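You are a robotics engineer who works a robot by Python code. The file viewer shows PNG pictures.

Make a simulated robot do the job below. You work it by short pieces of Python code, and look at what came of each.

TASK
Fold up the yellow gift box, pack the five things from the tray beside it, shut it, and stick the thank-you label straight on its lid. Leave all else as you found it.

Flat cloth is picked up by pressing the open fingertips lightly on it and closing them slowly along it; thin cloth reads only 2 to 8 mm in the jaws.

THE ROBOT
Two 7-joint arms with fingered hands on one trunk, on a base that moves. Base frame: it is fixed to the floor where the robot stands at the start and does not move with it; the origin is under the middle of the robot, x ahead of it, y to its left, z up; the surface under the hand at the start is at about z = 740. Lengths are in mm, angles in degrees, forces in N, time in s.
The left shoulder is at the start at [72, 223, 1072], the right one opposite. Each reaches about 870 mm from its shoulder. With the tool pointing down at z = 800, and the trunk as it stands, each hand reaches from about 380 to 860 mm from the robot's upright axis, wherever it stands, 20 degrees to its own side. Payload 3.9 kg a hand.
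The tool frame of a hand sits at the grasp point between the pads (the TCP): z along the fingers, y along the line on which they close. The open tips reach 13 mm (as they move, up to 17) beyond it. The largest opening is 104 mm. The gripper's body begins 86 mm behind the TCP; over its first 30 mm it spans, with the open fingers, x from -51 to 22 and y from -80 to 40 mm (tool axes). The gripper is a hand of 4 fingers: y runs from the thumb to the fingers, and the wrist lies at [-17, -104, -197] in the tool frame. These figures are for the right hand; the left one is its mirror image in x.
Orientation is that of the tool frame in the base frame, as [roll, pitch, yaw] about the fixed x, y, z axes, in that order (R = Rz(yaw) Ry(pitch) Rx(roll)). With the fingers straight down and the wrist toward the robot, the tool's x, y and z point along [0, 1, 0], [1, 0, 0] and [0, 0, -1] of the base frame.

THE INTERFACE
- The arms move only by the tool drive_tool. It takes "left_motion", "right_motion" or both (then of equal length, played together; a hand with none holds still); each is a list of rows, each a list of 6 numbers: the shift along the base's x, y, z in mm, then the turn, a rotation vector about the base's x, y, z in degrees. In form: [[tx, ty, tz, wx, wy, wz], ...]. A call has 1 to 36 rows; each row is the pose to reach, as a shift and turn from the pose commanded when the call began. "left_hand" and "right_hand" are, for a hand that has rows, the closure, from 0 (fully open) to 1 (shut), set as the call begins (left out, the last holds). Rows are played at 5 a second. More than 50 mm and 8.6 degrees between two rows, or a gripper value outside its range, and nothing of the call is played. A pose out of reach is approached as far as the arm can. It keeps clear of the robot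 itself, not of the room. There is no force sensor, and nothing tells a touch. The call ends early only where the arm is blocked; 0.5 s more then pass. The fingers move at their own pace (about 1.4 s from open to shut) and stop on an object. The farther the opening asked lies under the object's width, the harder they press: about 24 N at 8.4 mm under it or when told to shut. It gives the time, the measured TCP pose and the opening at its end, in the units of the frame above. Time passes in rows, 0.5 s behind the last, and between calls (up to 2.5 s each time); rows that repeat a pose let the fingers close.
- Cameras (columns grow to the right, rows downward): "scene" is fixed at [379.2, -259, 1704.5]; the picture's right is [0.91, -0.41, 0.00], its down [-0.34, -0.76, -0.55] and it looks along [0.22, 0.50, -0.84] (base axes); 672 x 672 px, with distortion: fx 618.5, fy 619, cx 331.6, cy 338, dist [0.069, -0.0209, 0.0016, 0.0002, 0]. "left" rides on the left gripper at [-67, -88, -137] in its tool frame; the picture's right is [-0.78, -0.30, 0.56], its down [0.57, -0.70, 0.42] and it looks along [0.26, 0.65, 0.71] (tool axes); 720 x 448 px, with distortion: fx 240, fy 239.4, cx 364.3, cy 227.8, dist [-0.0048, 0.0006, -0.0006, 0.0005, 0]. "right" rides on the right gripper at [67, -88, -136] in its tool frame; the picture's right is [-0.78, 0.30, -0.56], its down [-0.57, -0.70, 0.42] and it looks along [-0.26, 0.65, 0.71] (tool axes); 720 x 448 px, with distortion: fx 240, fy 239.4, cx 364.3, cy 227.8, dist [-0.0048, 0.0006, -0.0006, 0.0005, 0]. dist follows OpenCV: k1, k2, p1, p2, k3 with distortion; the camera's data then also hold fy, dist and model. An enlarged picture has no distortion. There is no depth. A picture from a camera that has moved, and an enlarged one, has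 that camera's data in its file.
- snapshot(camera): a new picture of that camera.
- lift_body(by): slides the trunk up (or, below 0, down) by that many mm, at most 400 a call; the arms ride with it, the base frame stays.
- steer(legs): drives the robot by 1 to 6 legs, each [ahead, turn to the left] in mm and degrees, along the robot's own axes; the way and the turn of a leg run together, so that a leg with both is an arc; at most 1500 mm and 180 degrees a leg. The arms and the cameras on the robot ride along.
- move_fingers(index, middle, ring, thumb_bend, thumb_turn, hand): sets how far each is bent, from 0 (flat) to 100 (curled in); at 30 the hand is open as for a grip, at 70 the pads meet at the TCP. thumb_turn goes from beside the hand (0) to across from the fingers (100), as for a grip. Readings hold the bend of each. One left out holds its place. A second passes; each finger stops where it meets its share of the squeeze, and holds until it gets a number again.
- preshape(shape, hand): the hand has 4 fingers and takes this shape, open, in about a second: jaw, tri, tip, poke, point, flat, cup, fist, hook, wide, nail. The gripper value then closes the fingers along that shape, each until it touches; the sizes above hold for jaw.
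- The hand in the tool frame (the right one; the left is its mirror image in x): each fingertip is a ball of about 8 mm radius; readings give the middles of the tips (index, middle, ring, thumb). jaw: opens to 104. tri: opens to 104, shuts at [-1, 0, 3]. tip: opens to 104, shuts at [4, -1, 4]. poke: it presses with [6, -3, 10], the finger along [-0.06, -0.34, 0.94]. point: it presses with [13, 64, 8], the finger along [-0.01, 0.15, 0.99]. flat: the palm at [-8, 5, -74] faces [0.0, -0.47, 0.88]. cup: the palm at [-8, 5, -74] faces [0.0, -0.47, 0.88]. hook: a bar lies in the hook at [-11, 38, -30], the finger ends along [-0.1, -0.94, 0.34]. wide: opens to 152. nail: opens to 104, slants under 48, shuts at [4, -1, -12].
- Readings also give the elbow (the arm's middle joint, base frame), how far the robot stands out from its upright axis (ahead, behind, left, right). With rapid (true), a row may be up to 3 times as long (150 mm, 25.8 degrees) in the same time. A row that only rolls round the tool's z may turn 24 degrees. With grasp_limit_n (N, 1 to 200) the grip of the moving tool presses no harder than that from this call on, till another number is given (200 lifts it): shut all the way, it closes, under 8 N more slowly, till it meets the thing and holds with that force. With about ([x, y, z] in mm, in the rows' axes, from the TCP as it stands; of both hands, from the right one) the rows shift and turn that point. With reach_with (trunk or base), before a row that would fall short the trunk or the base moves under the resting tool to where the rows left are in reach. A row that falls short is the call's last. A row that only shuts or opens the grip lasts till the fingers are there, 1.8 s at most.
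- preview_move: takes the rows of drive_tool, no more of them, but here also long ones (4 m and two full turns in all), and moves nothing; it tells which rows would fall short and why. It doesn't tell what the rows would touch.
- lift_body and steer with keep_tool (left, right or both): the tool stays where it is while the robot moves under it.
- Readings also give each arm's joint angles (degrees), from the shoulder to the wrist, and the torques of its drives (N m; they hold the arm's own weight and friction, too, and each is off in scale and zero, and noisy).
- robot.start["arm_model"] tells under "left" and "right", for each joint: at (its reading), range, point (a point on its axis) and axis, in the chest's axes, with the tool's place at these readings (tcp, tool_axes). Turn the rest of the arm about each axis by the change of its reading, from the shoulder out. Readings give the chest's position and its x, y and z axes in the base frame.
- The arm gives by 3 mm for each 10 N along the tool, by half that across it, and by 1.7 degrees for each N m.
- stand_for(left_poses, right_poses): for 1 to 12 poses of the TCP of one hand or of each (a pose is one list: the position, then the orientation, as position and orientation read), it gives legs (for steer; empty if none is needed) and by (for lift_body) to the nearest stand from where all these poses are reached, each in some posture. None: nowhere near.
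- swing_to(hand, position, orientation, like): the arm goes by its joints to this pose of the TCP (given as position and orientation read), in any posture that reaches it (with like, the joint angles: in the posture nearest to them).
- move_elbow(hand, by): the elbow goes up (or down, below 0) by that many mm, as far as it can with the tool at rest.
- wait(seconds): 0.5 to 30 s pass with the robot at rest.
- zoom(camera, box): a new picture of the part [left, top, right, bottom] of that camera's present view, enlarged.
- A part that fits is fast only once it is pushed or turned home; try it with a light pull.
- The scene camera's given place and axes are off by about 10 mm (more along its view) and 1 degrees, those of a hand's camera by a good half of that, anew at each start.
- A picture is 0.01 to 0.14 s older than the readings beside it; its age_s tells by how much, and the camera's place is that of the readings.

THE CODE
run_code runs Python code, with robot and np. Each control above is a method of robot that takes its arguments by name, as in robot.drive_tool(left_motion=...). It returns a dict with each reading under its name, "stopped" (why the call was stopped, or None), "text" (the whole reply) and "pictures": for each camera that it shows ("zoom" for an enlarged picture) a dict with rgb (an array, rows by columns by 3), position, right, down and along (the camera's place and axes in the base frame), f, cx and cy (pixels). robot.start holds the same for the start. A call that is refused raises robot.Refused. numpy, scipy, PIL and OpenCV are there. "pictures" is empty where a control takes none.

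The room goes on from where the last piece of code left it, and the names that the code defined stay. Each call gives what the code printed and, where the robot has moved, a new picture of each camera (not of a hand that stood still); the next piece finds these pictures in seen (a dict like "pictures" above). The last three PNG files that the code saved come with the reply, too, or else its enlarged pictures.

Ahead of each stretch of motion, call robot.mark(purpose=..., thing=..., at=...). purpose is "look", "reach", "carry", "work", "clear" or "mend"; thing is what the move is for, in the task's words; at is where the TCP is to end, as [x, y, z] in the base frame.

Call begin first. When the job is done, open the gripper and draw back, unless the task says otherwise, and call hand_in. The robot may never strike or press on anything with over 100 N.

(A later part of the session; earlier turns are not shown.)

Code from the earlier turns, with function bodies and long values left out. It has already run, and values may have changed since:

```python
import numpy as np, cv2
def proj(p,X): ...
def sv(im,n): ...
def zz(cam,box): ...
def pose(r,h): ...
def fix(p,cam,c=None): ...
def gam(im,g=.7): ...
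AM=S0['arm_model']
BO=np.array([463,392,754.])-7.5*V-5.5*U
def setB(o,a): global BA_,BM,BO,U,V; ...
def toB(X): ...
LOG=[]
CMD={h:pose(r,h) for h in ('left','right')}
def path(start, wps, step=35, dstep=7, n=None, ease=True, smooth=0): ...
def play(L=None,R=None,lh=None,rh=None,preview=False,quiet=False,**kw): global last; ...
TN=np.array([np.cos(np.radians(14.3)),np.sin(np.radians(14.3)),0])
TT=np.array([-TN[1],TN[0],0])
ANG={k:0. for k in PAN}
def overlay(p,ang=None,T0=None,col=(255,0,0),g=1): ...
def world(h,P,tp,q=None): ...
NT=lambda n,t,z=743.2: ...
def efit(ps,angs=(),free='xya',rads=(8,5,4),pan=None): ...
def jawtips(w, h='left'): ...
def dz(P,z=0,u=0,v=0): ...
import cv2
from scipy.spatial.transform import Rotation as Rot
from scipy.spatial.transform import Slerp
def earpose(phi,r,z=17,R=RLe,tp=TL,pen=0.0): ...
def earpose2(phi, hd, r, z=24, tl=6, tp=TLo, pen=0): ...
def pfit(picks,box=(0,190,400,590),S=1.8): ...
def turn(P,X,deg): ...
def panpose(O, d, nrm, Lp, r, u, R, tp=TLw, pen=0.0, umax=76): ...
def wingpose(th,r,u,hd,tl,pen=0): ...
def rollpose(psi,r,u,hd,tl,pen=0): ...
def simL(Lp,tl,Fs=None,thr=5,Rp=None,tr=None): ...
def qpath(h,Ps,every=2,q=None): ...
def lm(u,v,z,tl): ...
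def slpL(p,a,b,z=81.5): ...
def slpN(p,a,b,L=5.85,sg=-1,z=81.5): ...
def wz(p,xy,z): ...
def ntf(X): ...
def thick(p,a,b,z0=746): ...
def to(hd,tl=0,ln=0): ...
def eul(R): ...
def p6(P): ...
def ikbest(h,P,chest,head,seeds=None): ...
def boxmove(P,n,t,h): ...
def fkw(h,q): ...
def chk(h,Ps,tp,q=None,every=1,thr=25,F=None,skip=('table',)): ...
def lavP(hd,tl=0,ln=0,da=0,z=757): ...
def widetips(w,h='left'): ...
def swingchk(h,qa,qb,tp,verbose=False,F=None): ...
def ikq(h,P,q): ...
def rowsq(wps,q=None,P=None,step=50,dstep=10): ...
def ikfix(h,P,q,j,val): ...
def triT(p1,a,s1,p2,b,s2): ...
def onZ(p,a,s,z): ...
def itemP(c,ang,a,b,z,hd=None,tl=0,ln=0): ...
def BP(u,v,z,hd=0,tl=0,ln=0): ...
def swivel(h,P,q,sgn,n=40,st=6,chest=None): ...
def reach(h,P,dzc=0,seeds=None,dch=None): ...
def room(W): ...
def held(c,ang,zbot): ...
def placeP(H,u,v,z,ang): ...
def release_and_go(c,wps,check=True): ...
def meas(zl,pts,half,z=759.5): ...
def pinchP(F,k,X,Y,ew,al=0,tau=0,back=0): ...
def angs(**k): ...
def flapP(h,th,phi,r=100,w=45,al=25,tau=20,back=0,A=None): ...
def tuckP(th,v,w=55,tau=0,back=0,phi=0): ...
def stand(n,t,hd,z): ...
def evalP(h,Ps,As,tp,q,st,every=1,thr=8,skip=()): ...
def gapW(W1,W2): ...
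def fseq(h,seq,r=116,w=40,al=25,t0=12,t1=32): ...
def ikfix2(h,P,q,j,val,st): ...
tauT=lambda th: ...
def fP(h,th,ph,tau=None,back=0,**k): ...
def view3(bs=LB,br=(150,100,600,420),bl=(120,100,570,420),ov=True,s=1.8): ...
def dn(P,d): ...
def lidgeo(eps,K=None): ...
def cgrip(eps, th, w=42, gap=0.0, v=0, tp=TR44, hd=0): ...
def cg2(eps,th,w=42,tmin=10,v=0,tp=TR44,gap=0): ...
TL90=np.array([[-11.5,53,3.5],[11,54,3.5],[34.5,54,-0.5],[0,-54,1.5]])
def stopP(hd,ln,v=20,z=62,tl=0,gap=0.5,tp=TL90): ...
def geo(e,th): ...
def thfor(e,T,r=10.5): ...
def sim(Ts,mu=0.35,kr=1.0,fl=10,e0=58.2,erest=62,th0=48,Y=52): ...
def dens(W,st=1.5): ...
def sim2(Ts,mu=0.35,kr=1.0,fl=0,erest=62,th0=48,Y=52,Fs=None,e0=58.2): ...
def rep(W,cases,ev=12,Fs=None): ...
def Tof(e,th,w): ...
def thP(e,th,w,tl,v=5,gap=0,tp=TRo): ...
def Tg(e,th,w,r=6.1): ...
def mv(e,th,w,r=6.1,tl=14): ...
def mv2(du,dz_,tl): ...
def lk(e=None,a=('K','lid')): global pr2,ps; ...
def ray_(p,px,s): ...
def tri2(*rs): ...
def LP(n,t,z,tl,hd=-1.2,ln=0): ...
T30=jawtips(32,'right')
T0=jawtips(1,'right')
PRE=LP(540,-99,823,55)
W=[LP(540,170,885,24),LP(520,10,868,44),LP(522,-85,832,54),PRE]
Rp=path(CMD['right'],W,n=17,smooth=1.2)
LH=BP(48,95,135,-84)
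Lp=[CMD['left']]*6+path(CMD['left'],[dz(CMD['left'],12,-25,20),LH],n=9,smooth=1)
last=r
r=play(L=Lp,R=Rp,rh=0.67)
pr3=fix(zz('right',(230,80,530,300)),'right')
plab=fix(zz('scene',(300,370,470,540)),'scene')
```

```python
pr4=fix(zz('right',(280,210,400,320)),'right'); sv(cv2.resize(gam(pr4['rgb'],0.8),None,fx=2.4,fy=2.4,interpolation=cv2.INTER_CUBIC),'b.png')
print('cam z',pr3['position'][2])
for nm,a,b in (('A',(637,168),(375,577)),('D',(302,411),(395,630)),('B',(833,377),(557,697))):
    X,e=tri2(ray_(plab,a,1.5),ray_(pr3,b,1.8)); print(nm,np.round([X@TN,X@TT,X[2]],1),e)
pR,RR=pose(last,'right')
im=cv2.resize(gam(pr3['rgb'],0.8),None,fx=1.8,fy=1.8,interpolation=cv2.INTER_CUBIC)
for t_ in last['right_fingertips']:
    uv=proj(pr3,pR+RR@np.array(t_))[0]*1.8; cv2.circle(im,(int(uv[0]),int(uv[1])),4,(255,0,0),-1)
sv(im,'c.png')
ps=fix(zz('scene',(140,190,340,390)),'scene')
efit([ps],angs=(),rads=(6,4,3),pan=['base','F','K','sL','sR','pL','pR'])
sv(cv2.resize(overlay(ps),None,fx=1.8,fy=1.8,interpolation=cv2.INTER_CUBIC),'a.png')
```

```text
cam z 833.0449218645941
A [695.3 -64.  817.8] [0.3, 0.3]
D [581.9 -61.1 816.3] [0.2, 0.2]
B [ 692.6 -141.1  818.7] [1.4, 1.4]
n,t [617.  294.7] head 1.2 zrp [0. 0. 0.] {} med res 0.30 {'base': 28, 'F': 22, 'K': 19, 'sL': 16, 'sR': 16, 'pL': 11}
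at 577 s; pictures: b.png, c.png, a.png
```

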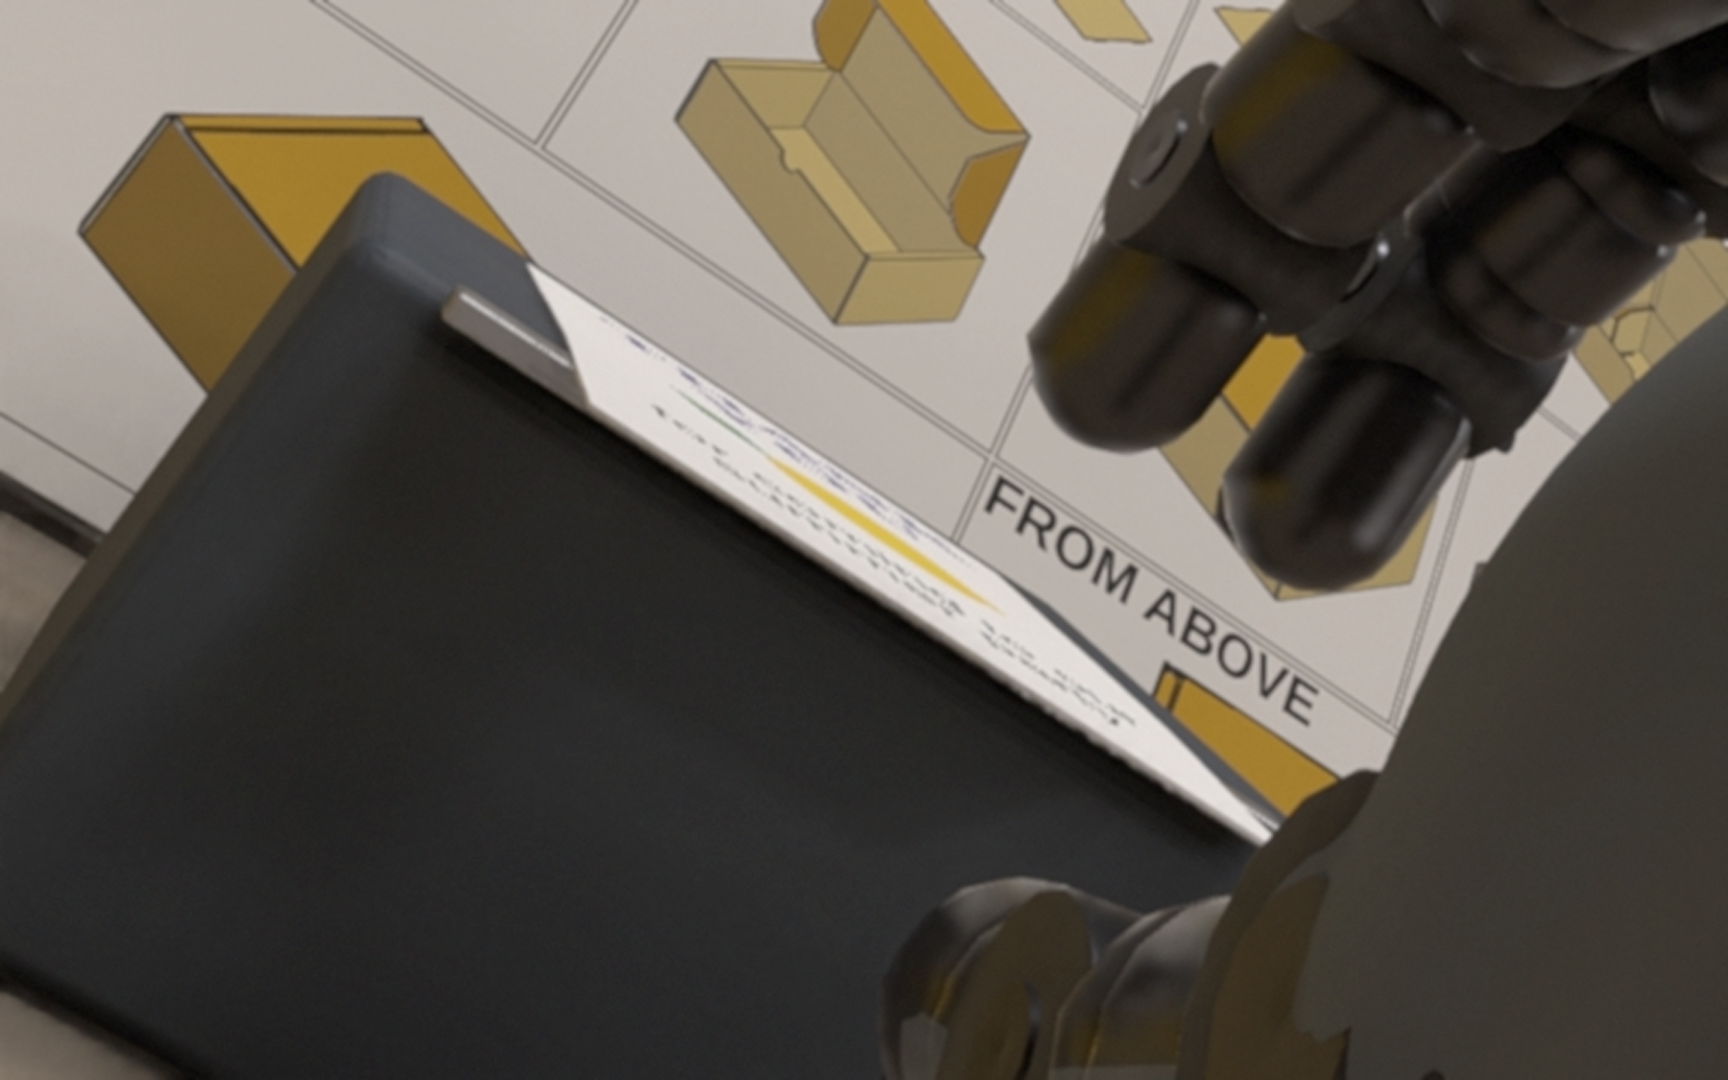

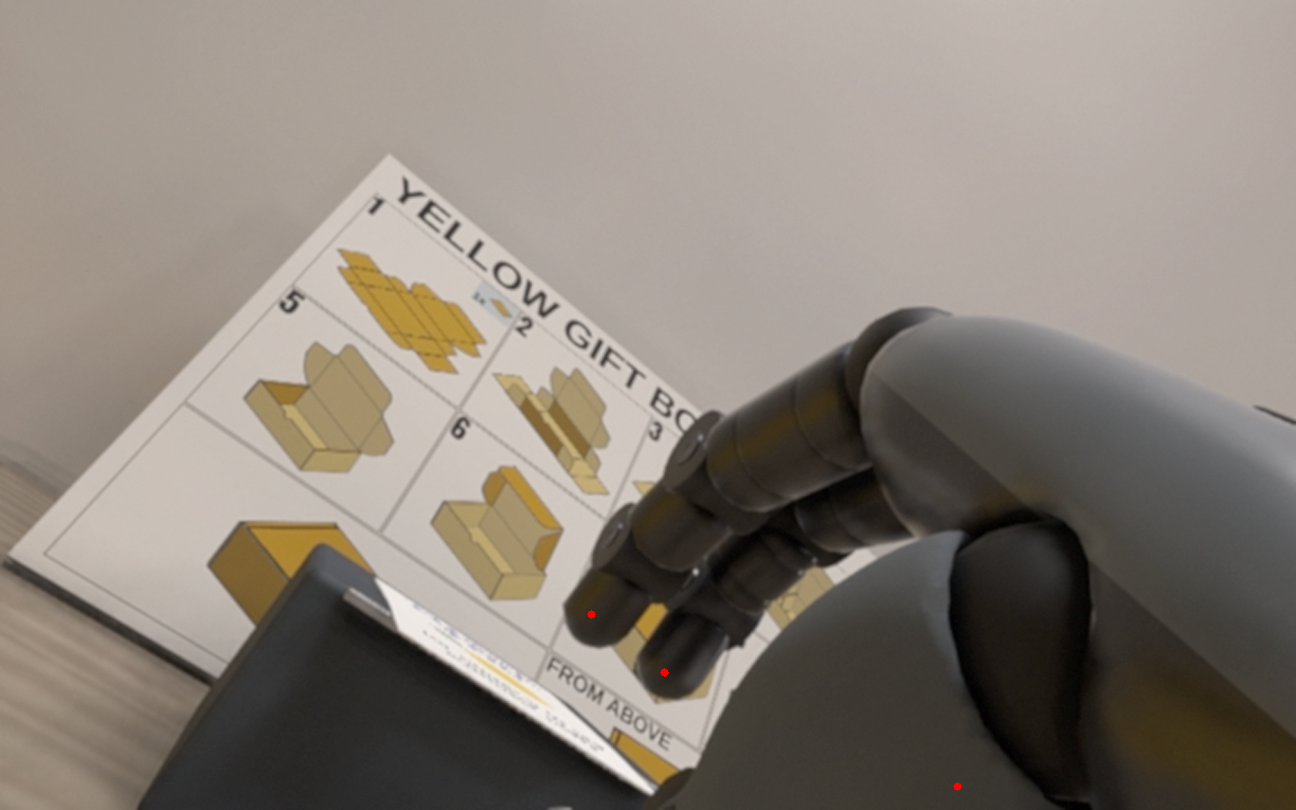

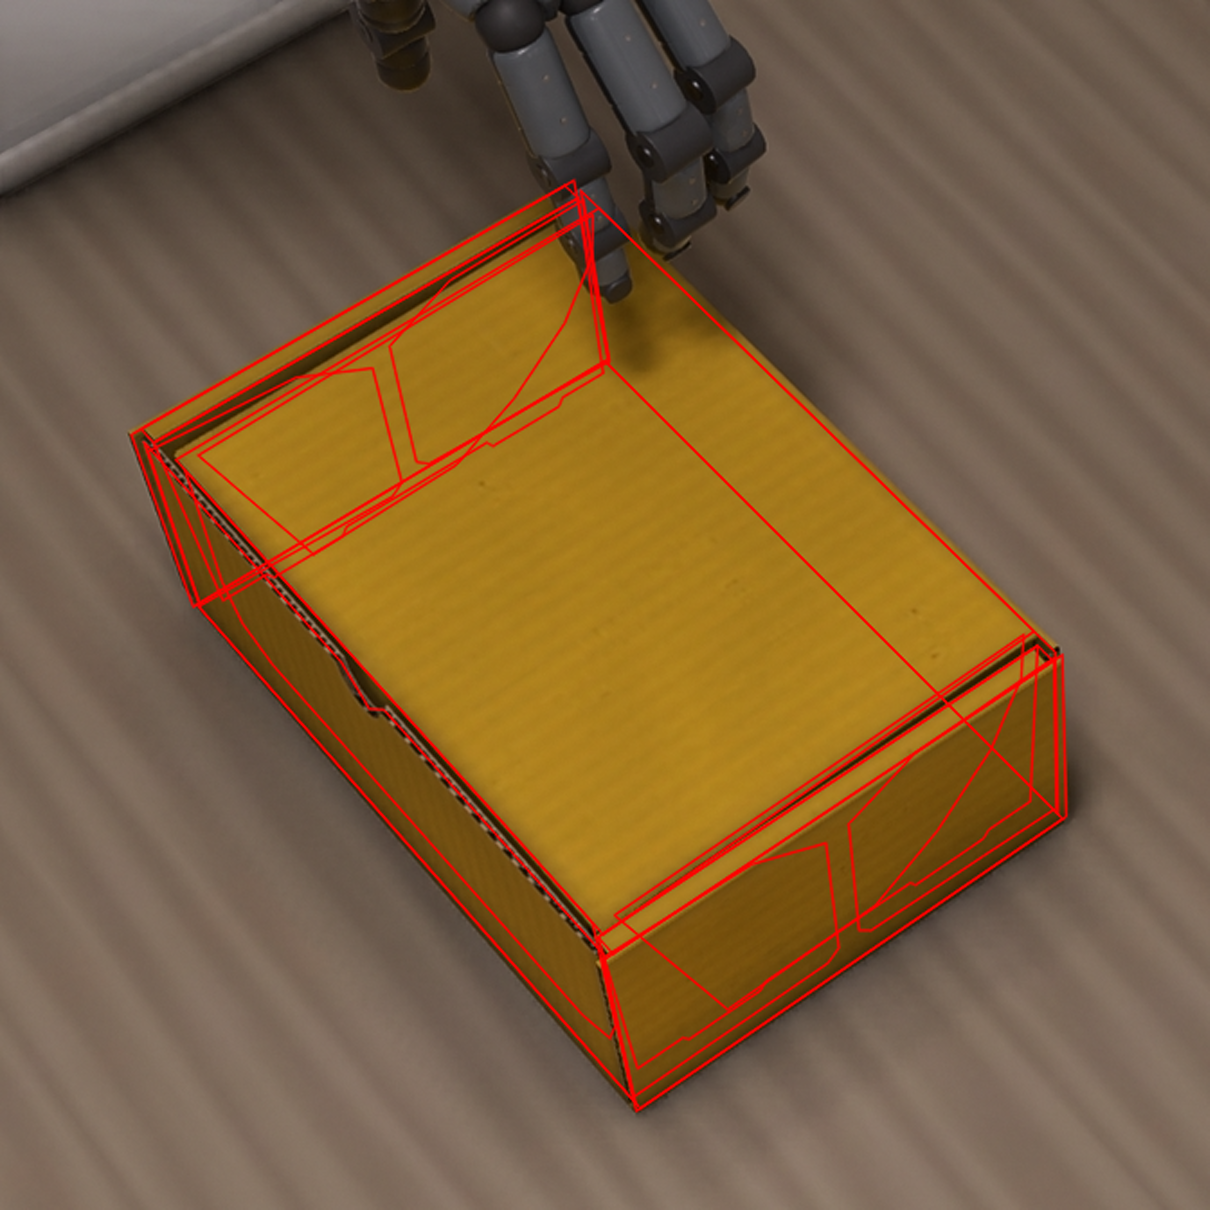

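```python
GP=LP(592.3,-99.5,818.3,55)
robot.mark(purpose='reach',thing='thank-you label',at=GP[0].round().tolist())
r=play(R=path(CMD['right'],[LP(565,-99.5,819,55),GP],n=5),quiet=True)
r=play(R=[GP],rh=1.0,grasp_limit_n=10)
print(r['right_fingertips'], np.round(ntf(np.array(r['right_position'])),1), r['right_position'])
def lv(bs=(300,370,470,540),br=(260,170,440,330),bl=None):
    global plab,pr3,pl3
    pr3=fix(zz('right',br),'right'); sv(cv2.resize(gam(pr3['rgb'],0.7),None,fx=1.8,fy=1.8,interpolation=cv2.INTER_CUBIC),'b.png')
    plab=fix(zz('scene',bs),'scene'); sv(cv2.resize(plab['rgb'],None,fx=1.5,fy=1.5,interpolation=cv2.INTER_CUBIC),'a.png')
    if bl: pl3=fix(zz('left',bl),'left'); sv(cv2.resize(gam(pl3['rgb'],0.8),None,fx=1.8,fy=1.8,interpolation=cv2.INTER_CUBIC),'c.png')
lv(bl=(310,10,410,100))
```

```text
t=580.3 stopped=None base=[-7.0, 227.2, 14.3] chest=[-7.7, 225.8, 1226.5]
 left B[ 49.29  95.   135.4 ] w=89.1 bend=[36.0, 36.0, 36.0, 37.0, 98.0] q=[50, 50, -51, 80, 100, -65, -58] elbow=[184.5, 684.6, 1133.6]
 right B[ -31.47 -393.55   77.5 ] w=3.0 bend=[70.0, 70.0, 96.0, 67.0, 100.0] q=[14, 66, -68, 86, -82, -59, 156] elbow=[240.0, -203.0, 1095.3]
   left err [ 0.21 -0.39  0.4 ] [-0.   -0.   -0.37] tips [[41.9, 41.9, 131.8], [64.9, 44.3, 130.9], [87.7, 45.4, 135.5], [44.2, 149.0, 133.1]]
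   right err [1.24 0.09 2.4 ] [-0.  -0.1 -0. ] tips [[-24.1, -387.4, 81.1], [-24.1, -405.2, 80.1], [-83.3, -422.1, 103.5], [-35.4, -393.2, 67.7]]
[[6.5, 7.0, 3.8], [-11.3, 6.6, 4.9], [-30.7, -7.6, -56.4], [0.2, -10.3, 2.4]] [593.5 -99.4] [599.7, 50.3, 820.7]
at 580 s; pictures: scene, right, b.png, a.png, c.png
```

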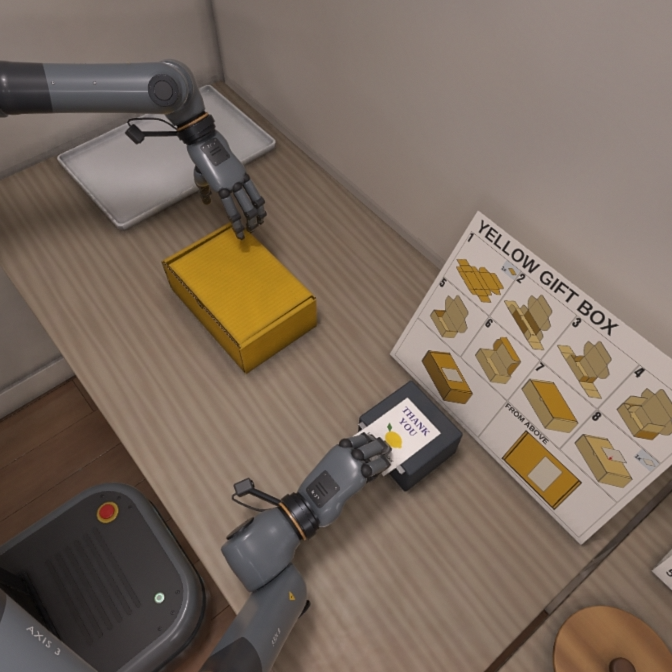

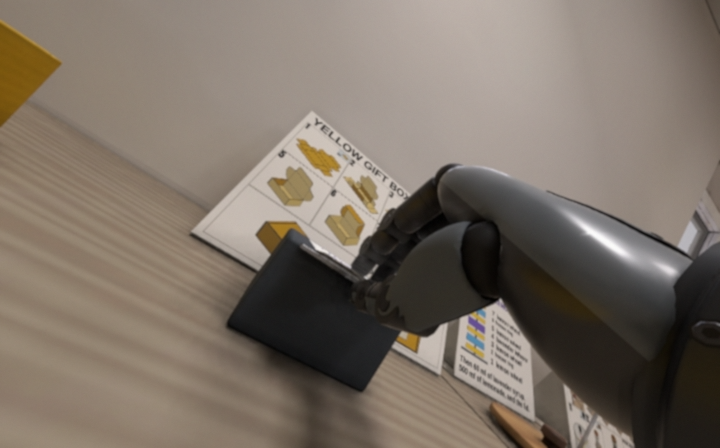

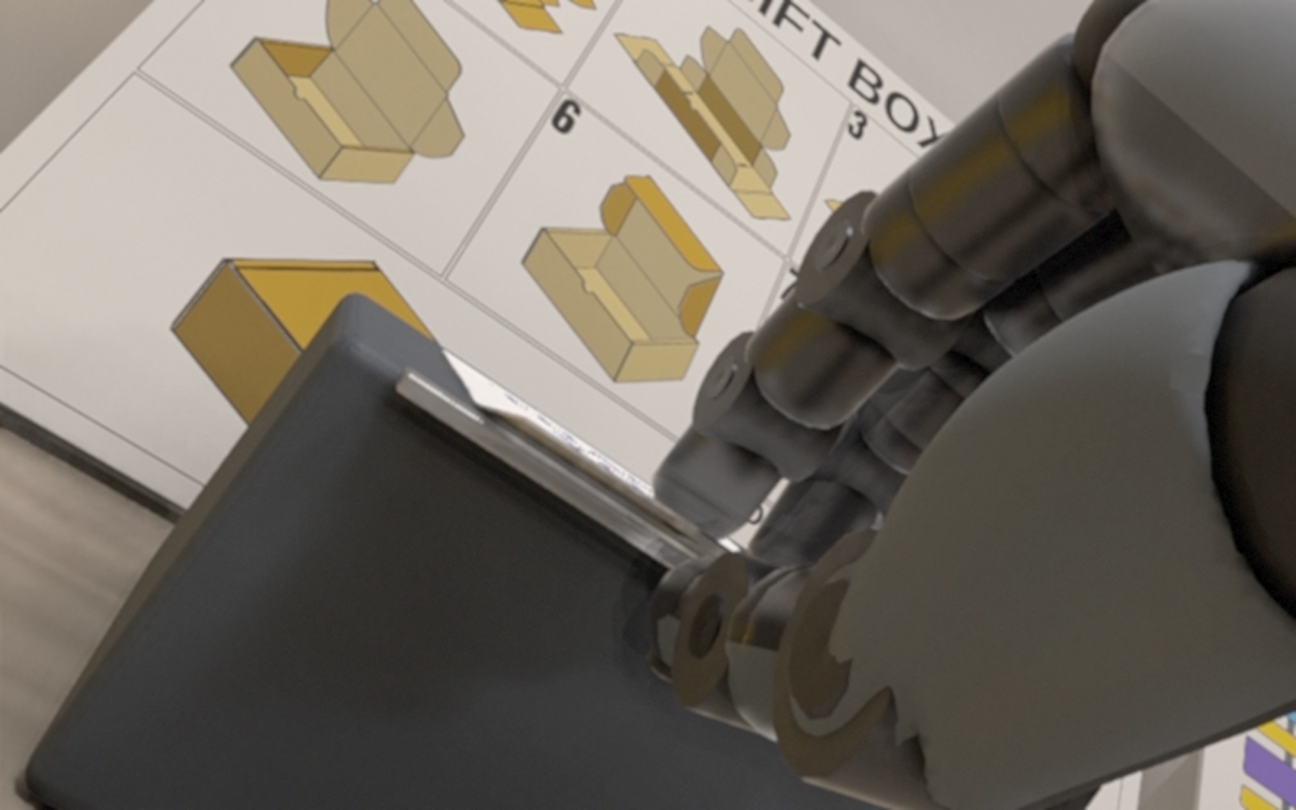

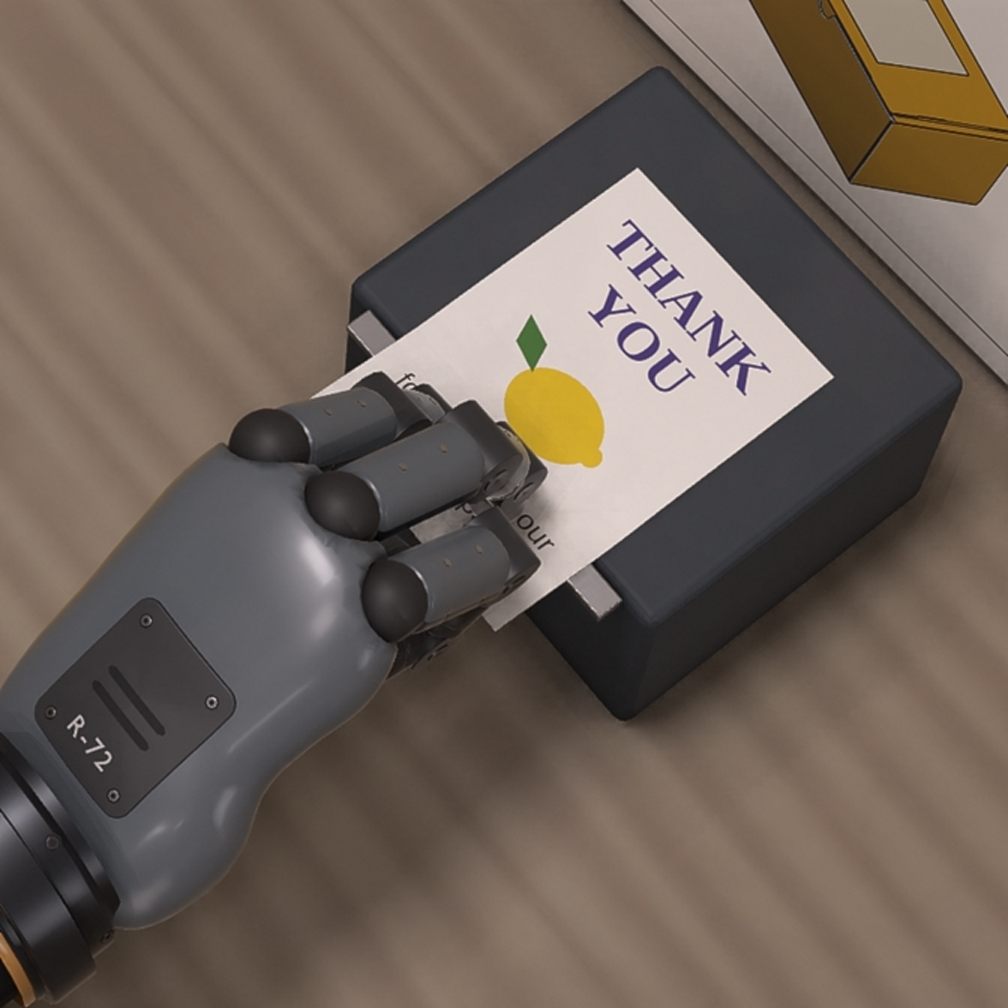

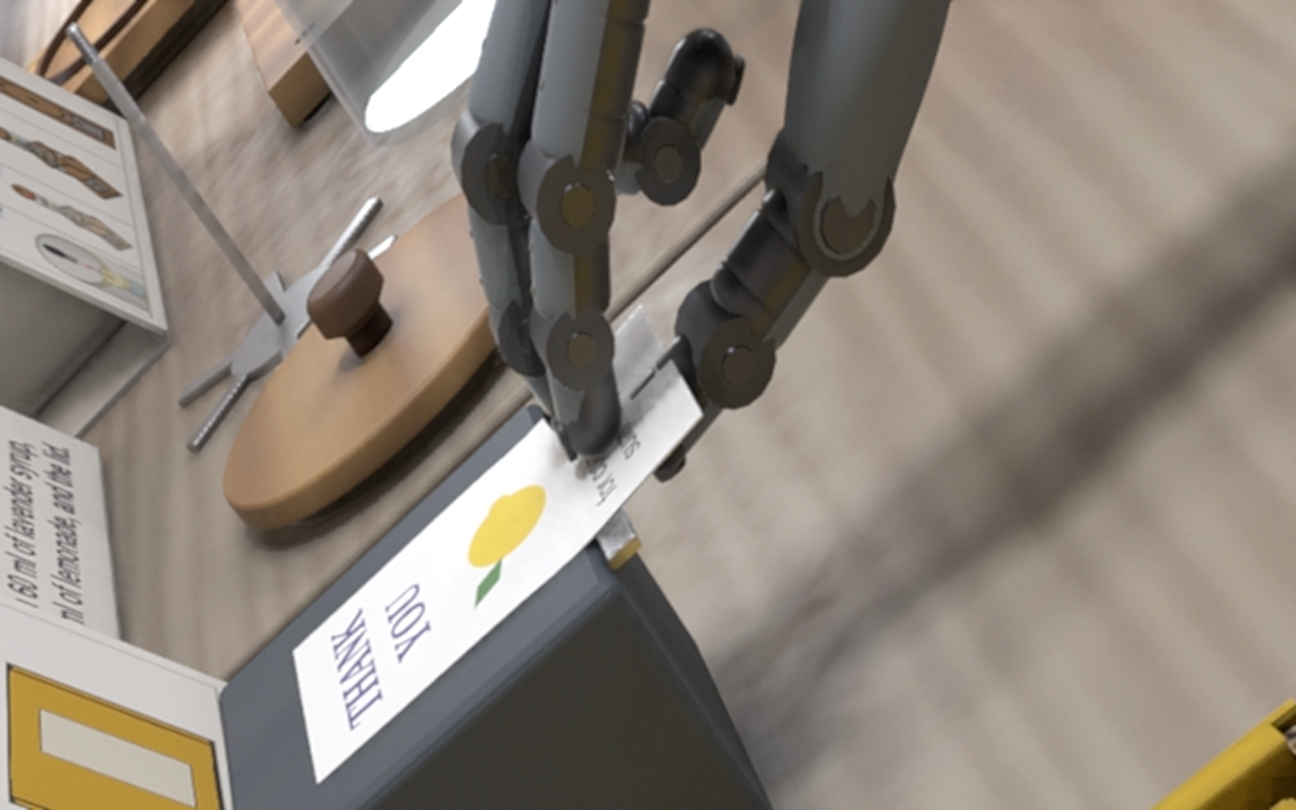

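```python
W=[LP(594,-99.5,828,55),LP(606,-99.8,872,55),LP(600,-99.6,905,55)]
robot.mark(purpose='carry',thing='thank-you label',at=W[-1][0].round().tolist())
r=play(R=path(CMD['right'],W,n=12,smooth=0.4))
print(r['right_fingertips'], np.round(ntf(np.array(r['right_position'])),1), r['right_position'])
lv(bs=(300,350,470,520),br=(240,150,460,350),bl=(320,0,420,90))
```

```text
t=583.2 stopped=None base=[-7.0, 227.2, 14.3] chest=[-5.4, 224.6, 1227.1]
 left B[ 49.84  94.74 134.9 ] w=89.1 bend=[36.0, 36.0, 36.0, 37.0, 98.0] q=[50, 50, -51, 80, 100, -65, -58] elbow=[184.5, 684.6, 1133.6]
 right B[ -23.32 -393.73  162.7 ] w=2.3 bend=[71.0, 71.0, 100.0, 67.0, 100.0] q=[14, 78, -63, 102, -73, -56, 149] elbow=[238.3, -227.0, 1150.0]
   left err [ 0.76 -0.65 -0.1 ] [-0.01  0.1  -0.37] tips [[42.5, 41.7, 131.3], [65.4, 44.0, 130.4], [88.2, 45.2, 134.9], [44.8, 148.7, 132.6]]
   right err [1.7  0.17 0.9 ] [0.01 0.2  0.1 ] tips [[-17.4, -386.5, 164.8], [-19.8, -405.5, 163.5], [-79.5, -421.6, 195.8], [-27.5, -393.5, 154.4]]
[[7.5, 5.0, 3.4], [-11.6, 3.0, 2.8], [-30.1, -4.7, -64.0], [0.1, -9.2, 1.4]] [601.7 -99.4] [607.6, 52.3, 905.9]
at 583 s; pictures: scene, right, b.png, a.png, c.png
```

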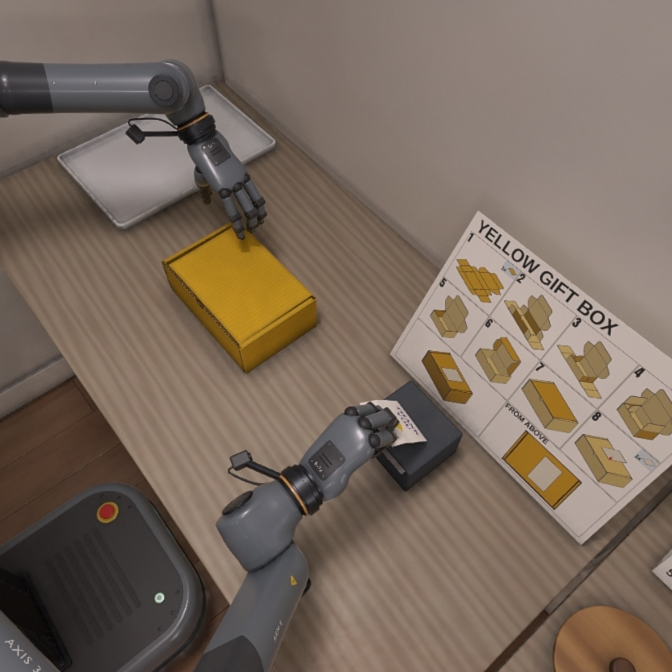

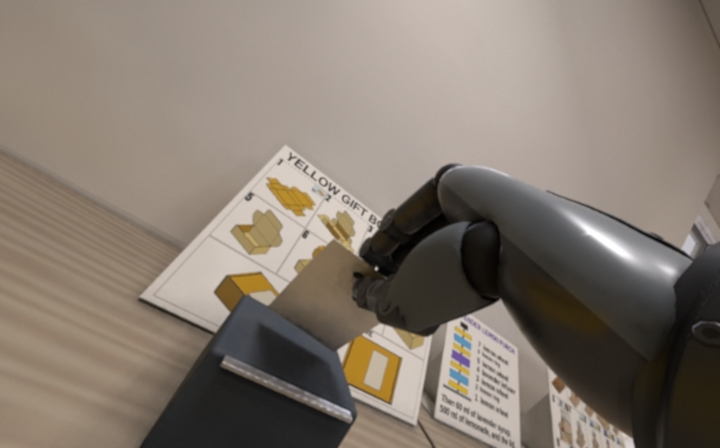

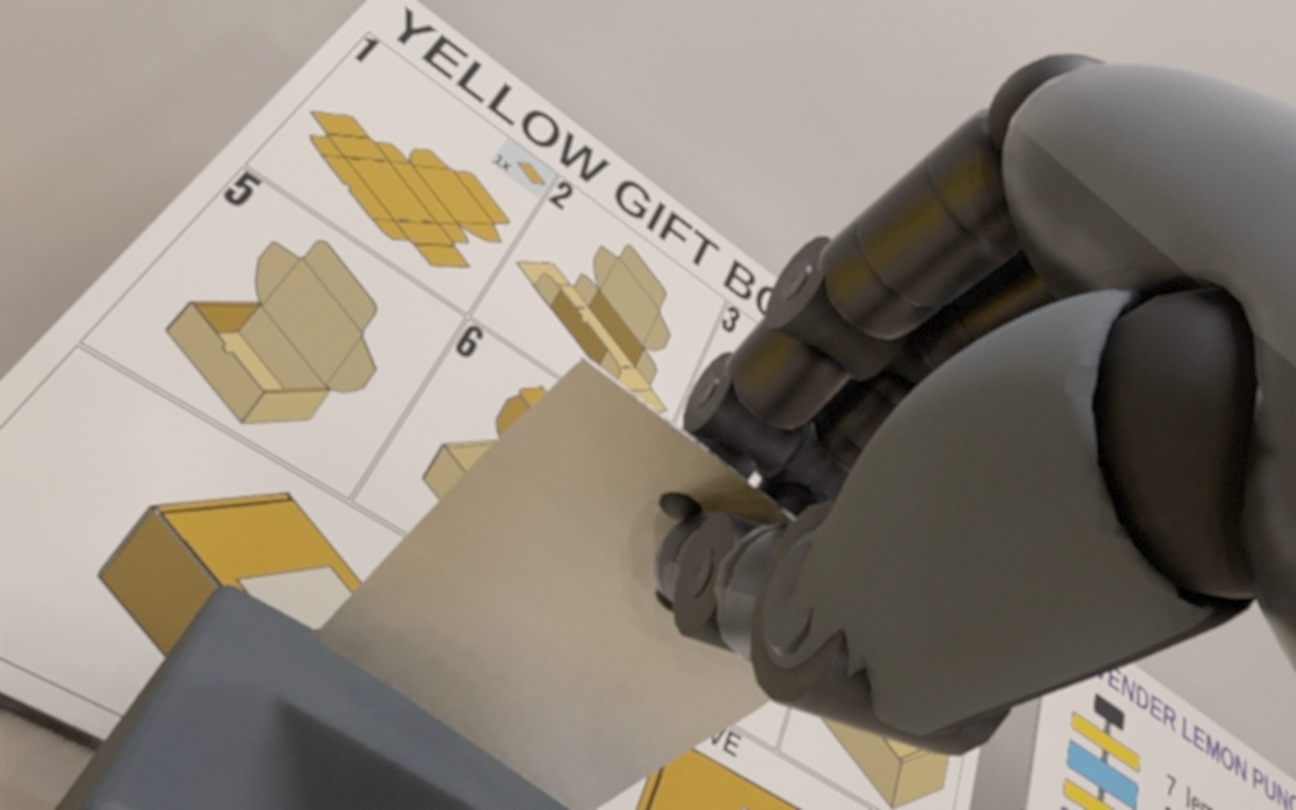

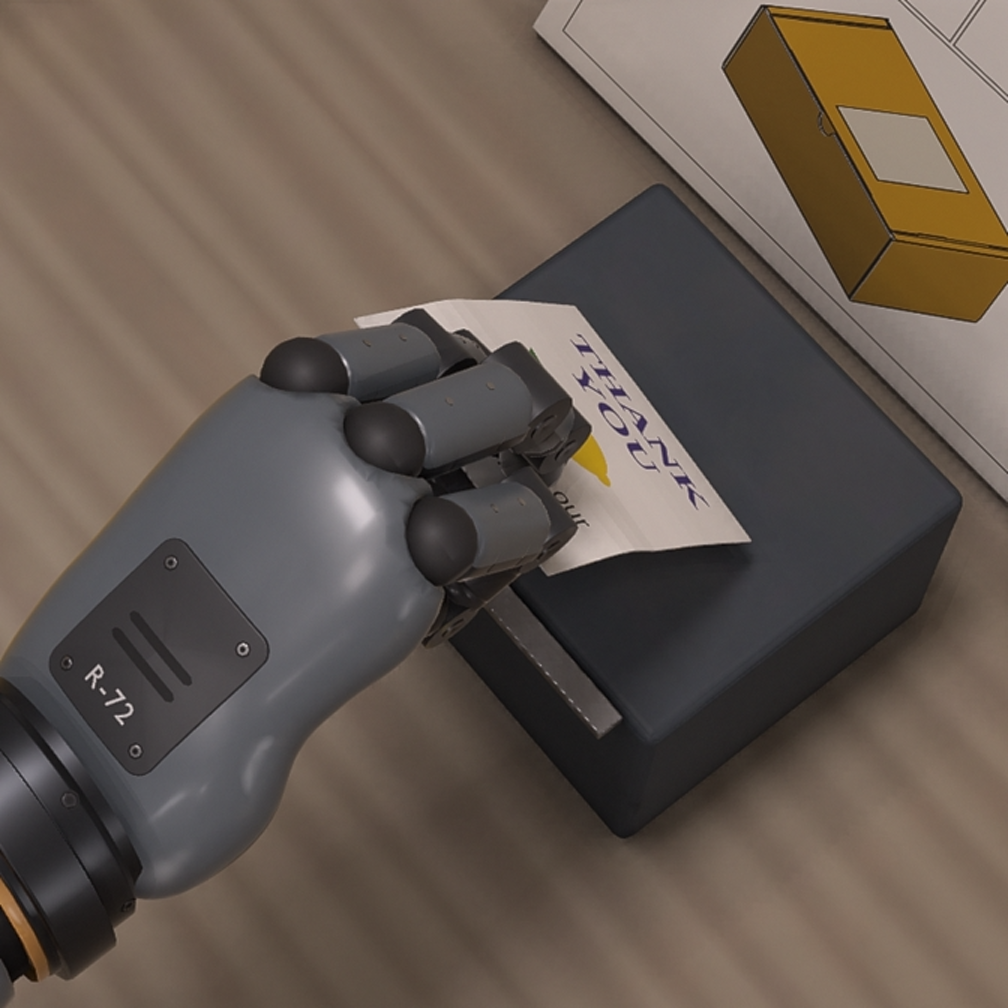

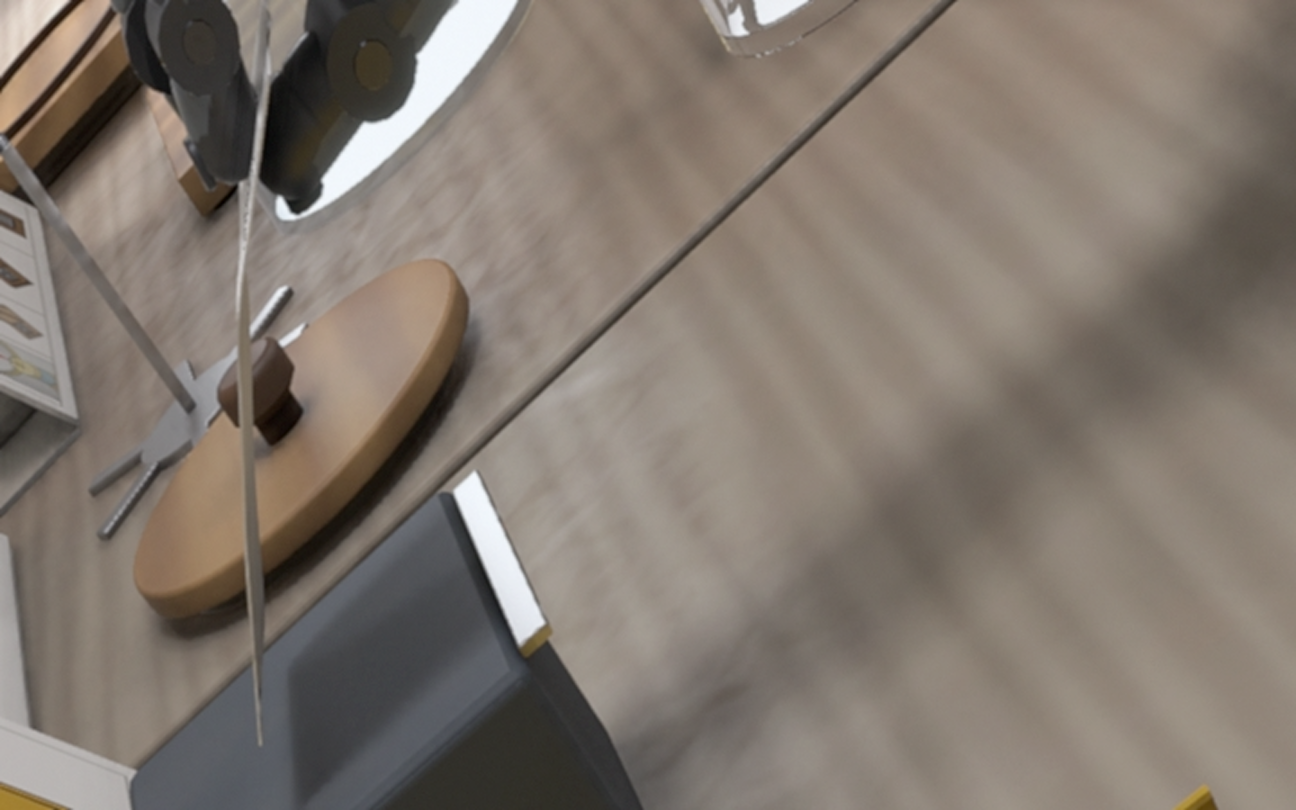

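```python
pr3=fix(zz('right',(240,210,420,370)),'right'); sv(cv2.resize(gam(pr3['rgb'],0.6),None,fx=2.4,fy=2.4,interpolation=cv2.INTER_CUBIC),'b.png')
plab=fix(zz('scene',(345,385,440,460)),'scene'); sv(cv2.resize(plab['rgb'],None,fx=1.8,fy=1.8,interpolation=cv2.INTER_CUBIC),'a.png'); print(plab['rgb'].shape)
```

```text
(672, 672, 3)
at 583 s; pictures: b.png, a.png
```

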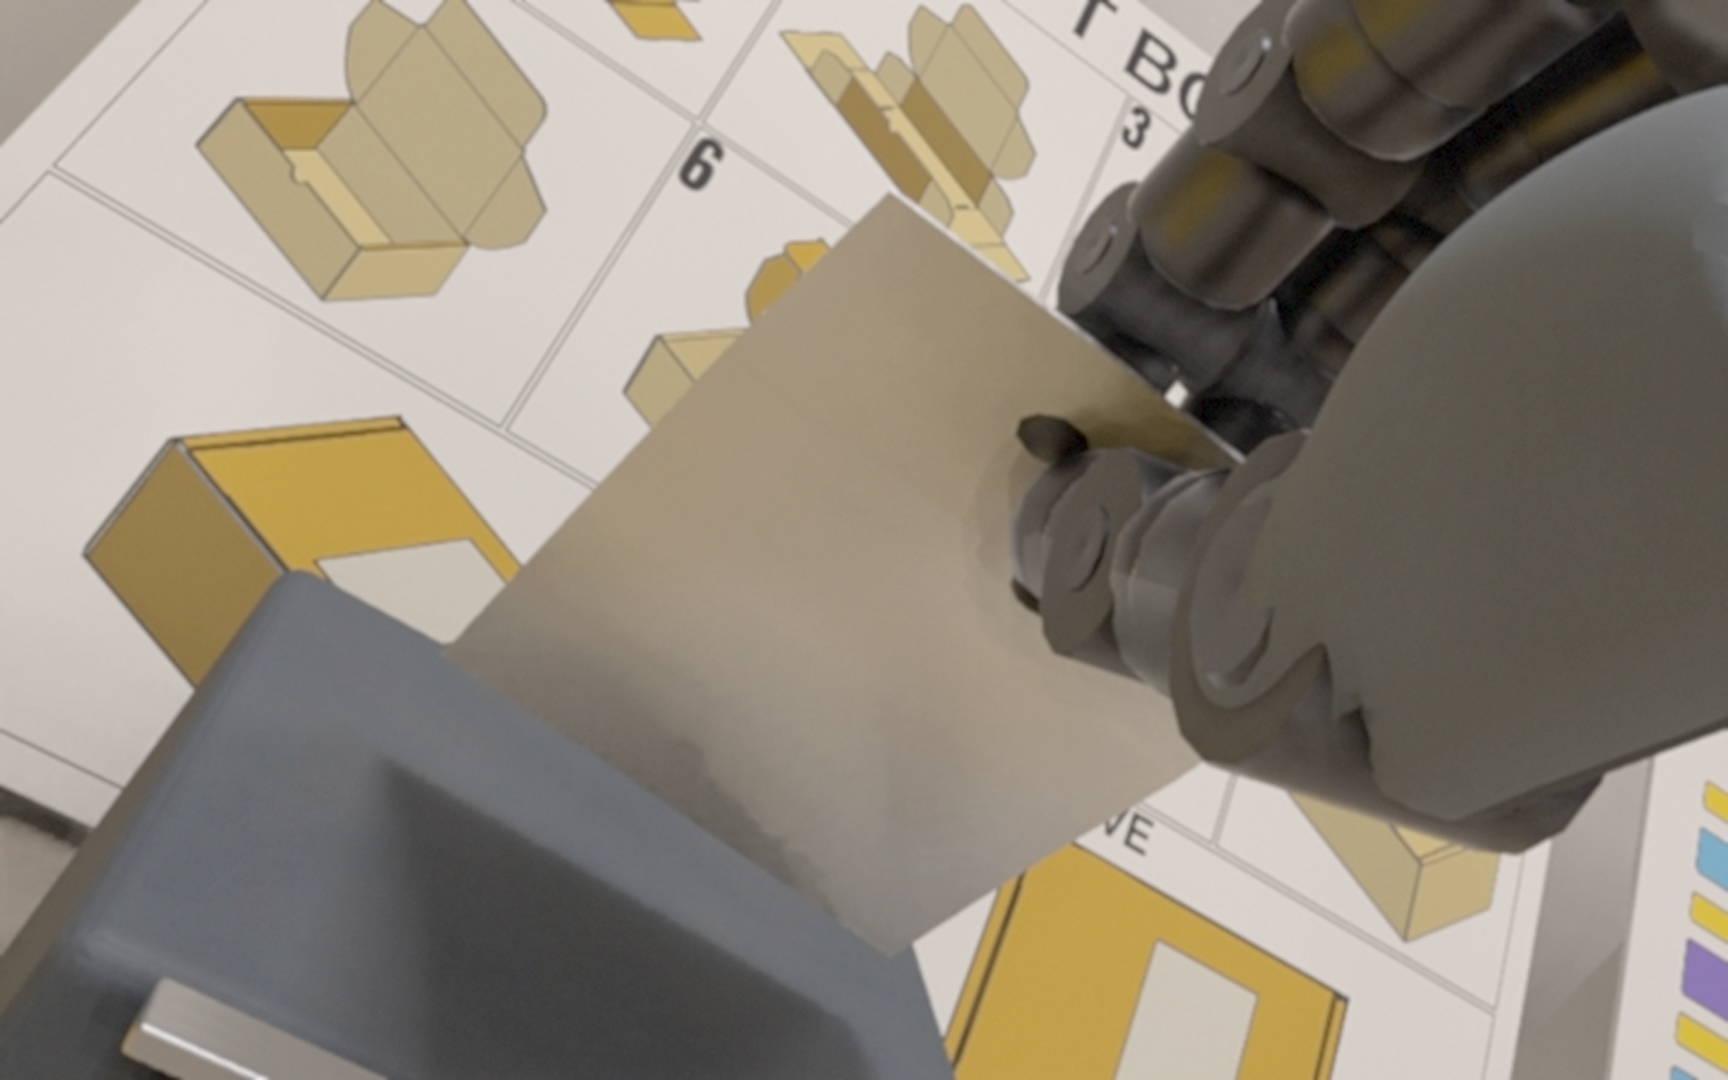

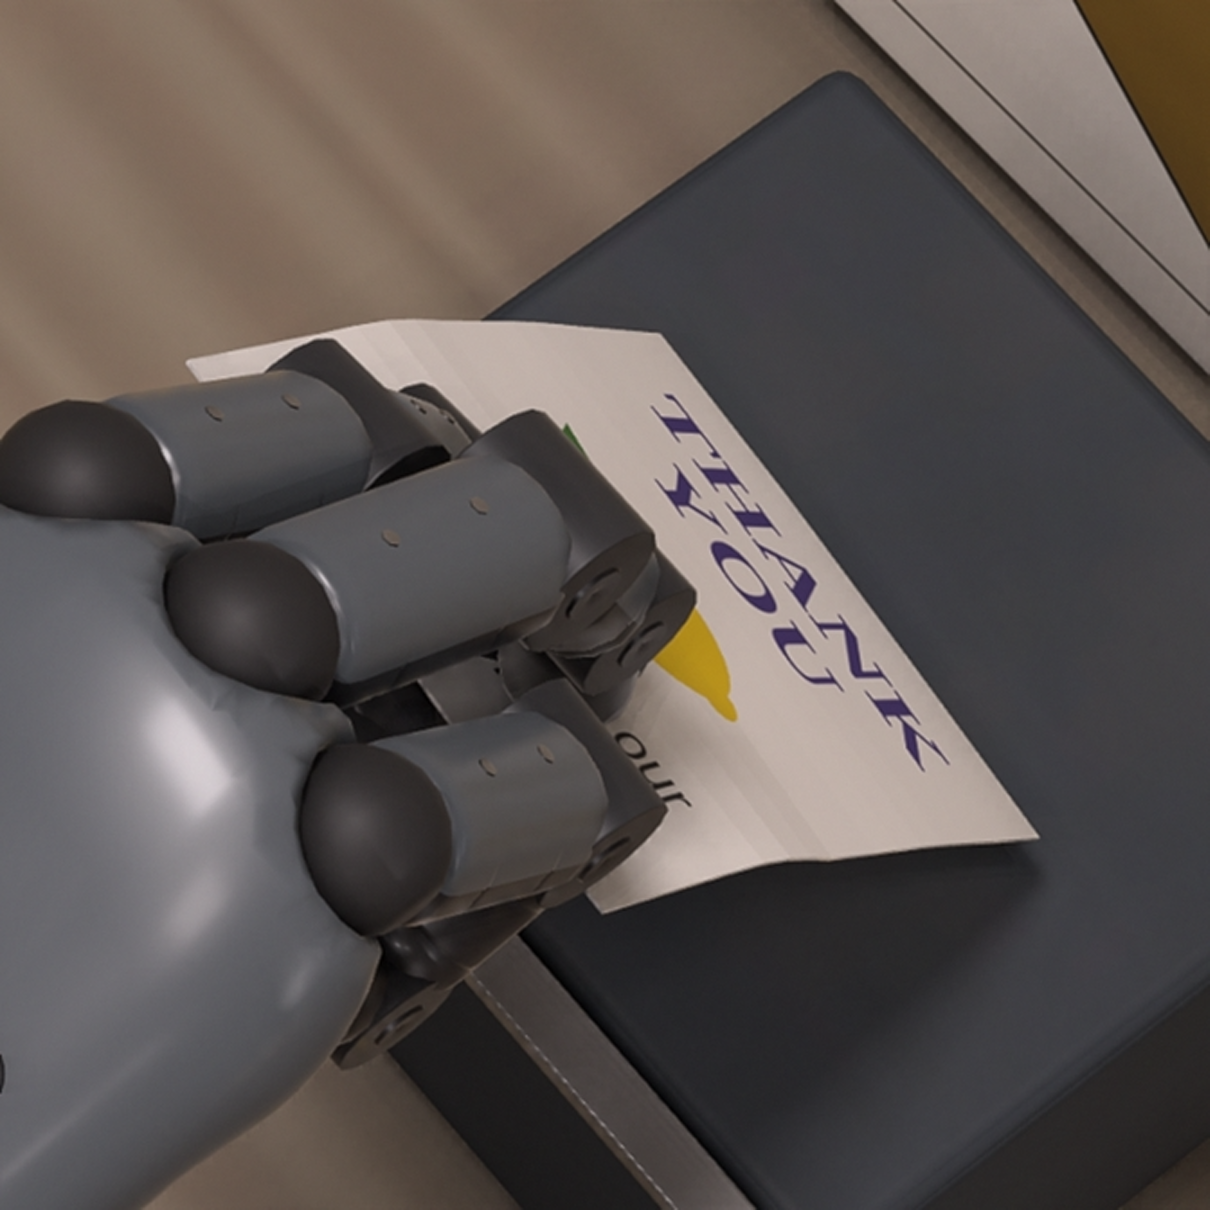

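```python
pR,RR=pose(last,'right'); LC={}
for nm,a,b in (('A',(660,333),(443,655)),('B',(1039,838),(890,958)),('D',(187,361),(891,195))):
    X,e=tri2(ray_(plab,a,1.8),ray_(pr3,b,2.4)); LC[nm]=X; print(nm,np.round([X@TN,X@TT,X[2]],1),e,'tool',((X-pR)@RR).round(1))
X,e=tri2(ray_(plab,(660,333),1.8),ray_(pl3,(260,745),1.8)); print('A left',np.round([X@TN,X@TT,X[2]],1),e)
o,d=ray_(plab,(603,912),1.8)
for s in np.linspace(840,900,601):
    X=o+d*s
    if abs(np.linalg.norm(X-LC['D'])-76)<0.03: print('C?',np.round([X@TN,X@TT,X[2]],1),np.linalg.norm(X-LC['B']).round(1))
print(np.linalg.norm(LC['A']-LC['B']),np.linalg.norm(LC['A']-LC['D']))
E=LC['A']-LC['B']; print('far edge heading',np.degrees(np.arctan2(-E@TN,E@TT)),'roll',np.degrees(np.arcsin(E[2]/np.linalg.norm(E))))
```

```text
A [672.1 -63.3 832.4] [0.8, 0.8] tool [ 37.4 -19.9  99.3]
B [ 663.9 -138.8  827.8] [0.7, 0.7] tool [-38.2 -27.5  96.5]
D [595.2 -60.6 915.6] [0.4, 0.4] tool [ 38.7   3.8 -11.5]
A left [672.4 -62.9 833.5] [0.3, 0.3]
C? [ 588.1 -136.3  914. ] 114.8
C? [ 588.2 -136.2  913.9] 114.7
C? [ 600.6 -126.7  878.6] 82.1
C? [ 600.6 -126.7  878.5] 82.1
C? [ 600.6 -126.7  878.4] 82.0
76.01834290115325 113.33760404987405
far edge heading -6.189467824604129 roll 3.5021930889090553
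at 583 s; pictures: none, as the robot has not moved
```

```python
LC['C']=NT(588.1,-136.3,914)
Rc=CMD['right'][1]; pc=CMD['right'][0]
E=0.75*(LC['A']-LC['B'])+0.25*(LC['D']-LC['C']); E/=np.linalg.norm(E)
def rmin(a,b):
    ax=np.cross(a,b); return Rot.from_rotvec(ax/np.linalg.norm(ax)*np.arcsin(np.linalg.norm(ax))).as_matrix()
Q=rmin(E,BM[:,1]); Rn=Q@Rc
far_t=Rc.T@((LC['A']+LC['B'])/2-pc)     # far edge's middle, relative to the commanded pose
print(np.degrees(Rot.from_matrix(Q).as_rotvec()@BM),far_t,(Rn@far_t)@BM)
HV=(BO+BM@np.array([57,-20,96.5])-Rn@far_t,Rn); print(toB(HV[0]))
Rm=Slerp([0,1],Rot.from_matrix([Rc,Rn]))
W=[(NT(592,-75,928),Rm(0.1).as_matrix()),(NT(590,100,940),Rm(0.6).as_matrix()),(dz(HV,18,0,-45)[0],Rn),HV]
Rp=path(CMD['right'],W,n=20,smooth=1.2)
TT0=np.array(last['right_fingertips'])
q=chk('right',Rp,TT0,every=4)
print([round(float((P[0]+P[1]@far_t)[2])) for P in Rp]); print([round(float(toB(P[0]+P[1]@far_t)[1])) for P in Rp])
print(gapW(world('right',HV,TT0,q),world('left',CMD['left'],TL90,last['left_joint angles'])))
robot.mark(purpose='carry',thing='thank-you label',at=HV[0].round().tolist())
r=play(R=Rp)
print(r['right_fingertips'])
lv(bs=(160,210,320,370),br=(230,180,450,380),bl=(330,60,600,300))
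```

```text
[-2.94 -0.    7.14] [ -0.02 -22.34  98.7 ] [ 68.04   1.81 -74.89]
[-11.04 -21.81 171.39]
0 [13, 79, -63, 104, -72, -57, 148] e0 wallL 916(cam) wallB 355(idxT) low 123(j6) []
4 [15, 73, -64, 111, -68, -59, 134] e0 wallL 849(cam) wallB 362(midM) low 131(j6) []
8 [18, 61, -67, 113, -65, -62, 119] e0 wallL 770(cam) wallB 363(midM) low 127(j6) []
12 [23, 47, -70, 108, -63, -65, 109] e0 wallL 692(cam) wallB 357(midM) low 122(j6) []
16 [28, 33, -73, 98, -62, -66, 104] e0 wallL 615(cam) wallB 347(midM) low 112(j6) []
19 [29, 25, -75, 91, -63, -68, 104] e0 wallL 571(cam) wallB 346(midM) low 98(j6) []
[836, 845, 850, 855, 857, 858, 860, 861, 863, 863, 864, 863, 862, 861, 860, 857, 854, 849, 843, 840]
[-391, -377, -358, -338, -317, -296, -274, -253, -232, -211, -189, -168, -147, -126, -105, -84, -64, -43, -28, -20]
(59, 'idxT', 'idxM')
t=587.6 stopped=None base=[-7.0, 227.2, 14.3] chest=[-5.3, 224.8, 1226.8]
 left B[ 49.92  95.03 134.8 ] w=89.1 bend=[36.0, 36.0, 36.0, 37.0, 98.0] q=[50, 51, -51, 80, 100, -65, -58] elbow=[179.9, 685.1, 1131.9]
 right B[ -8.71 -21.66 172.  ] w=2.3 bend=[71.0, 71.0, 100.0, 67.0, 100.0] q=[29, 25, -74, 91, -63, -67, 103] elbow=[290.6, -15.1, 997.7]
   left err [ 0.84 -0.36 -0.2 ] [-0.01  0.1  -0.37] tips [[42.5, 42.0, 131.2], [65.5, 44.3, 130.3], [88.3, 45.5, 134.8], [44.9, 149.0, 132.5]]
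   right err [2.33 0.15 0.61] [0.01 0.24 0.15] tips [[-3.7, -13.6, 173.7], [-3.7, -32.8, 173.4], [-61.0, -54.7, 206.6], [-12.8, -22.3, 163.7]]
[[7.5, 5.0, 3.4], [-11.6, 3.0, 2.8], [-30.1, -4.7, -64.0], [0.1, -9.2, 1.4]]
at 588 s; pictures: scene, right, b.png, a.png, c.png
```

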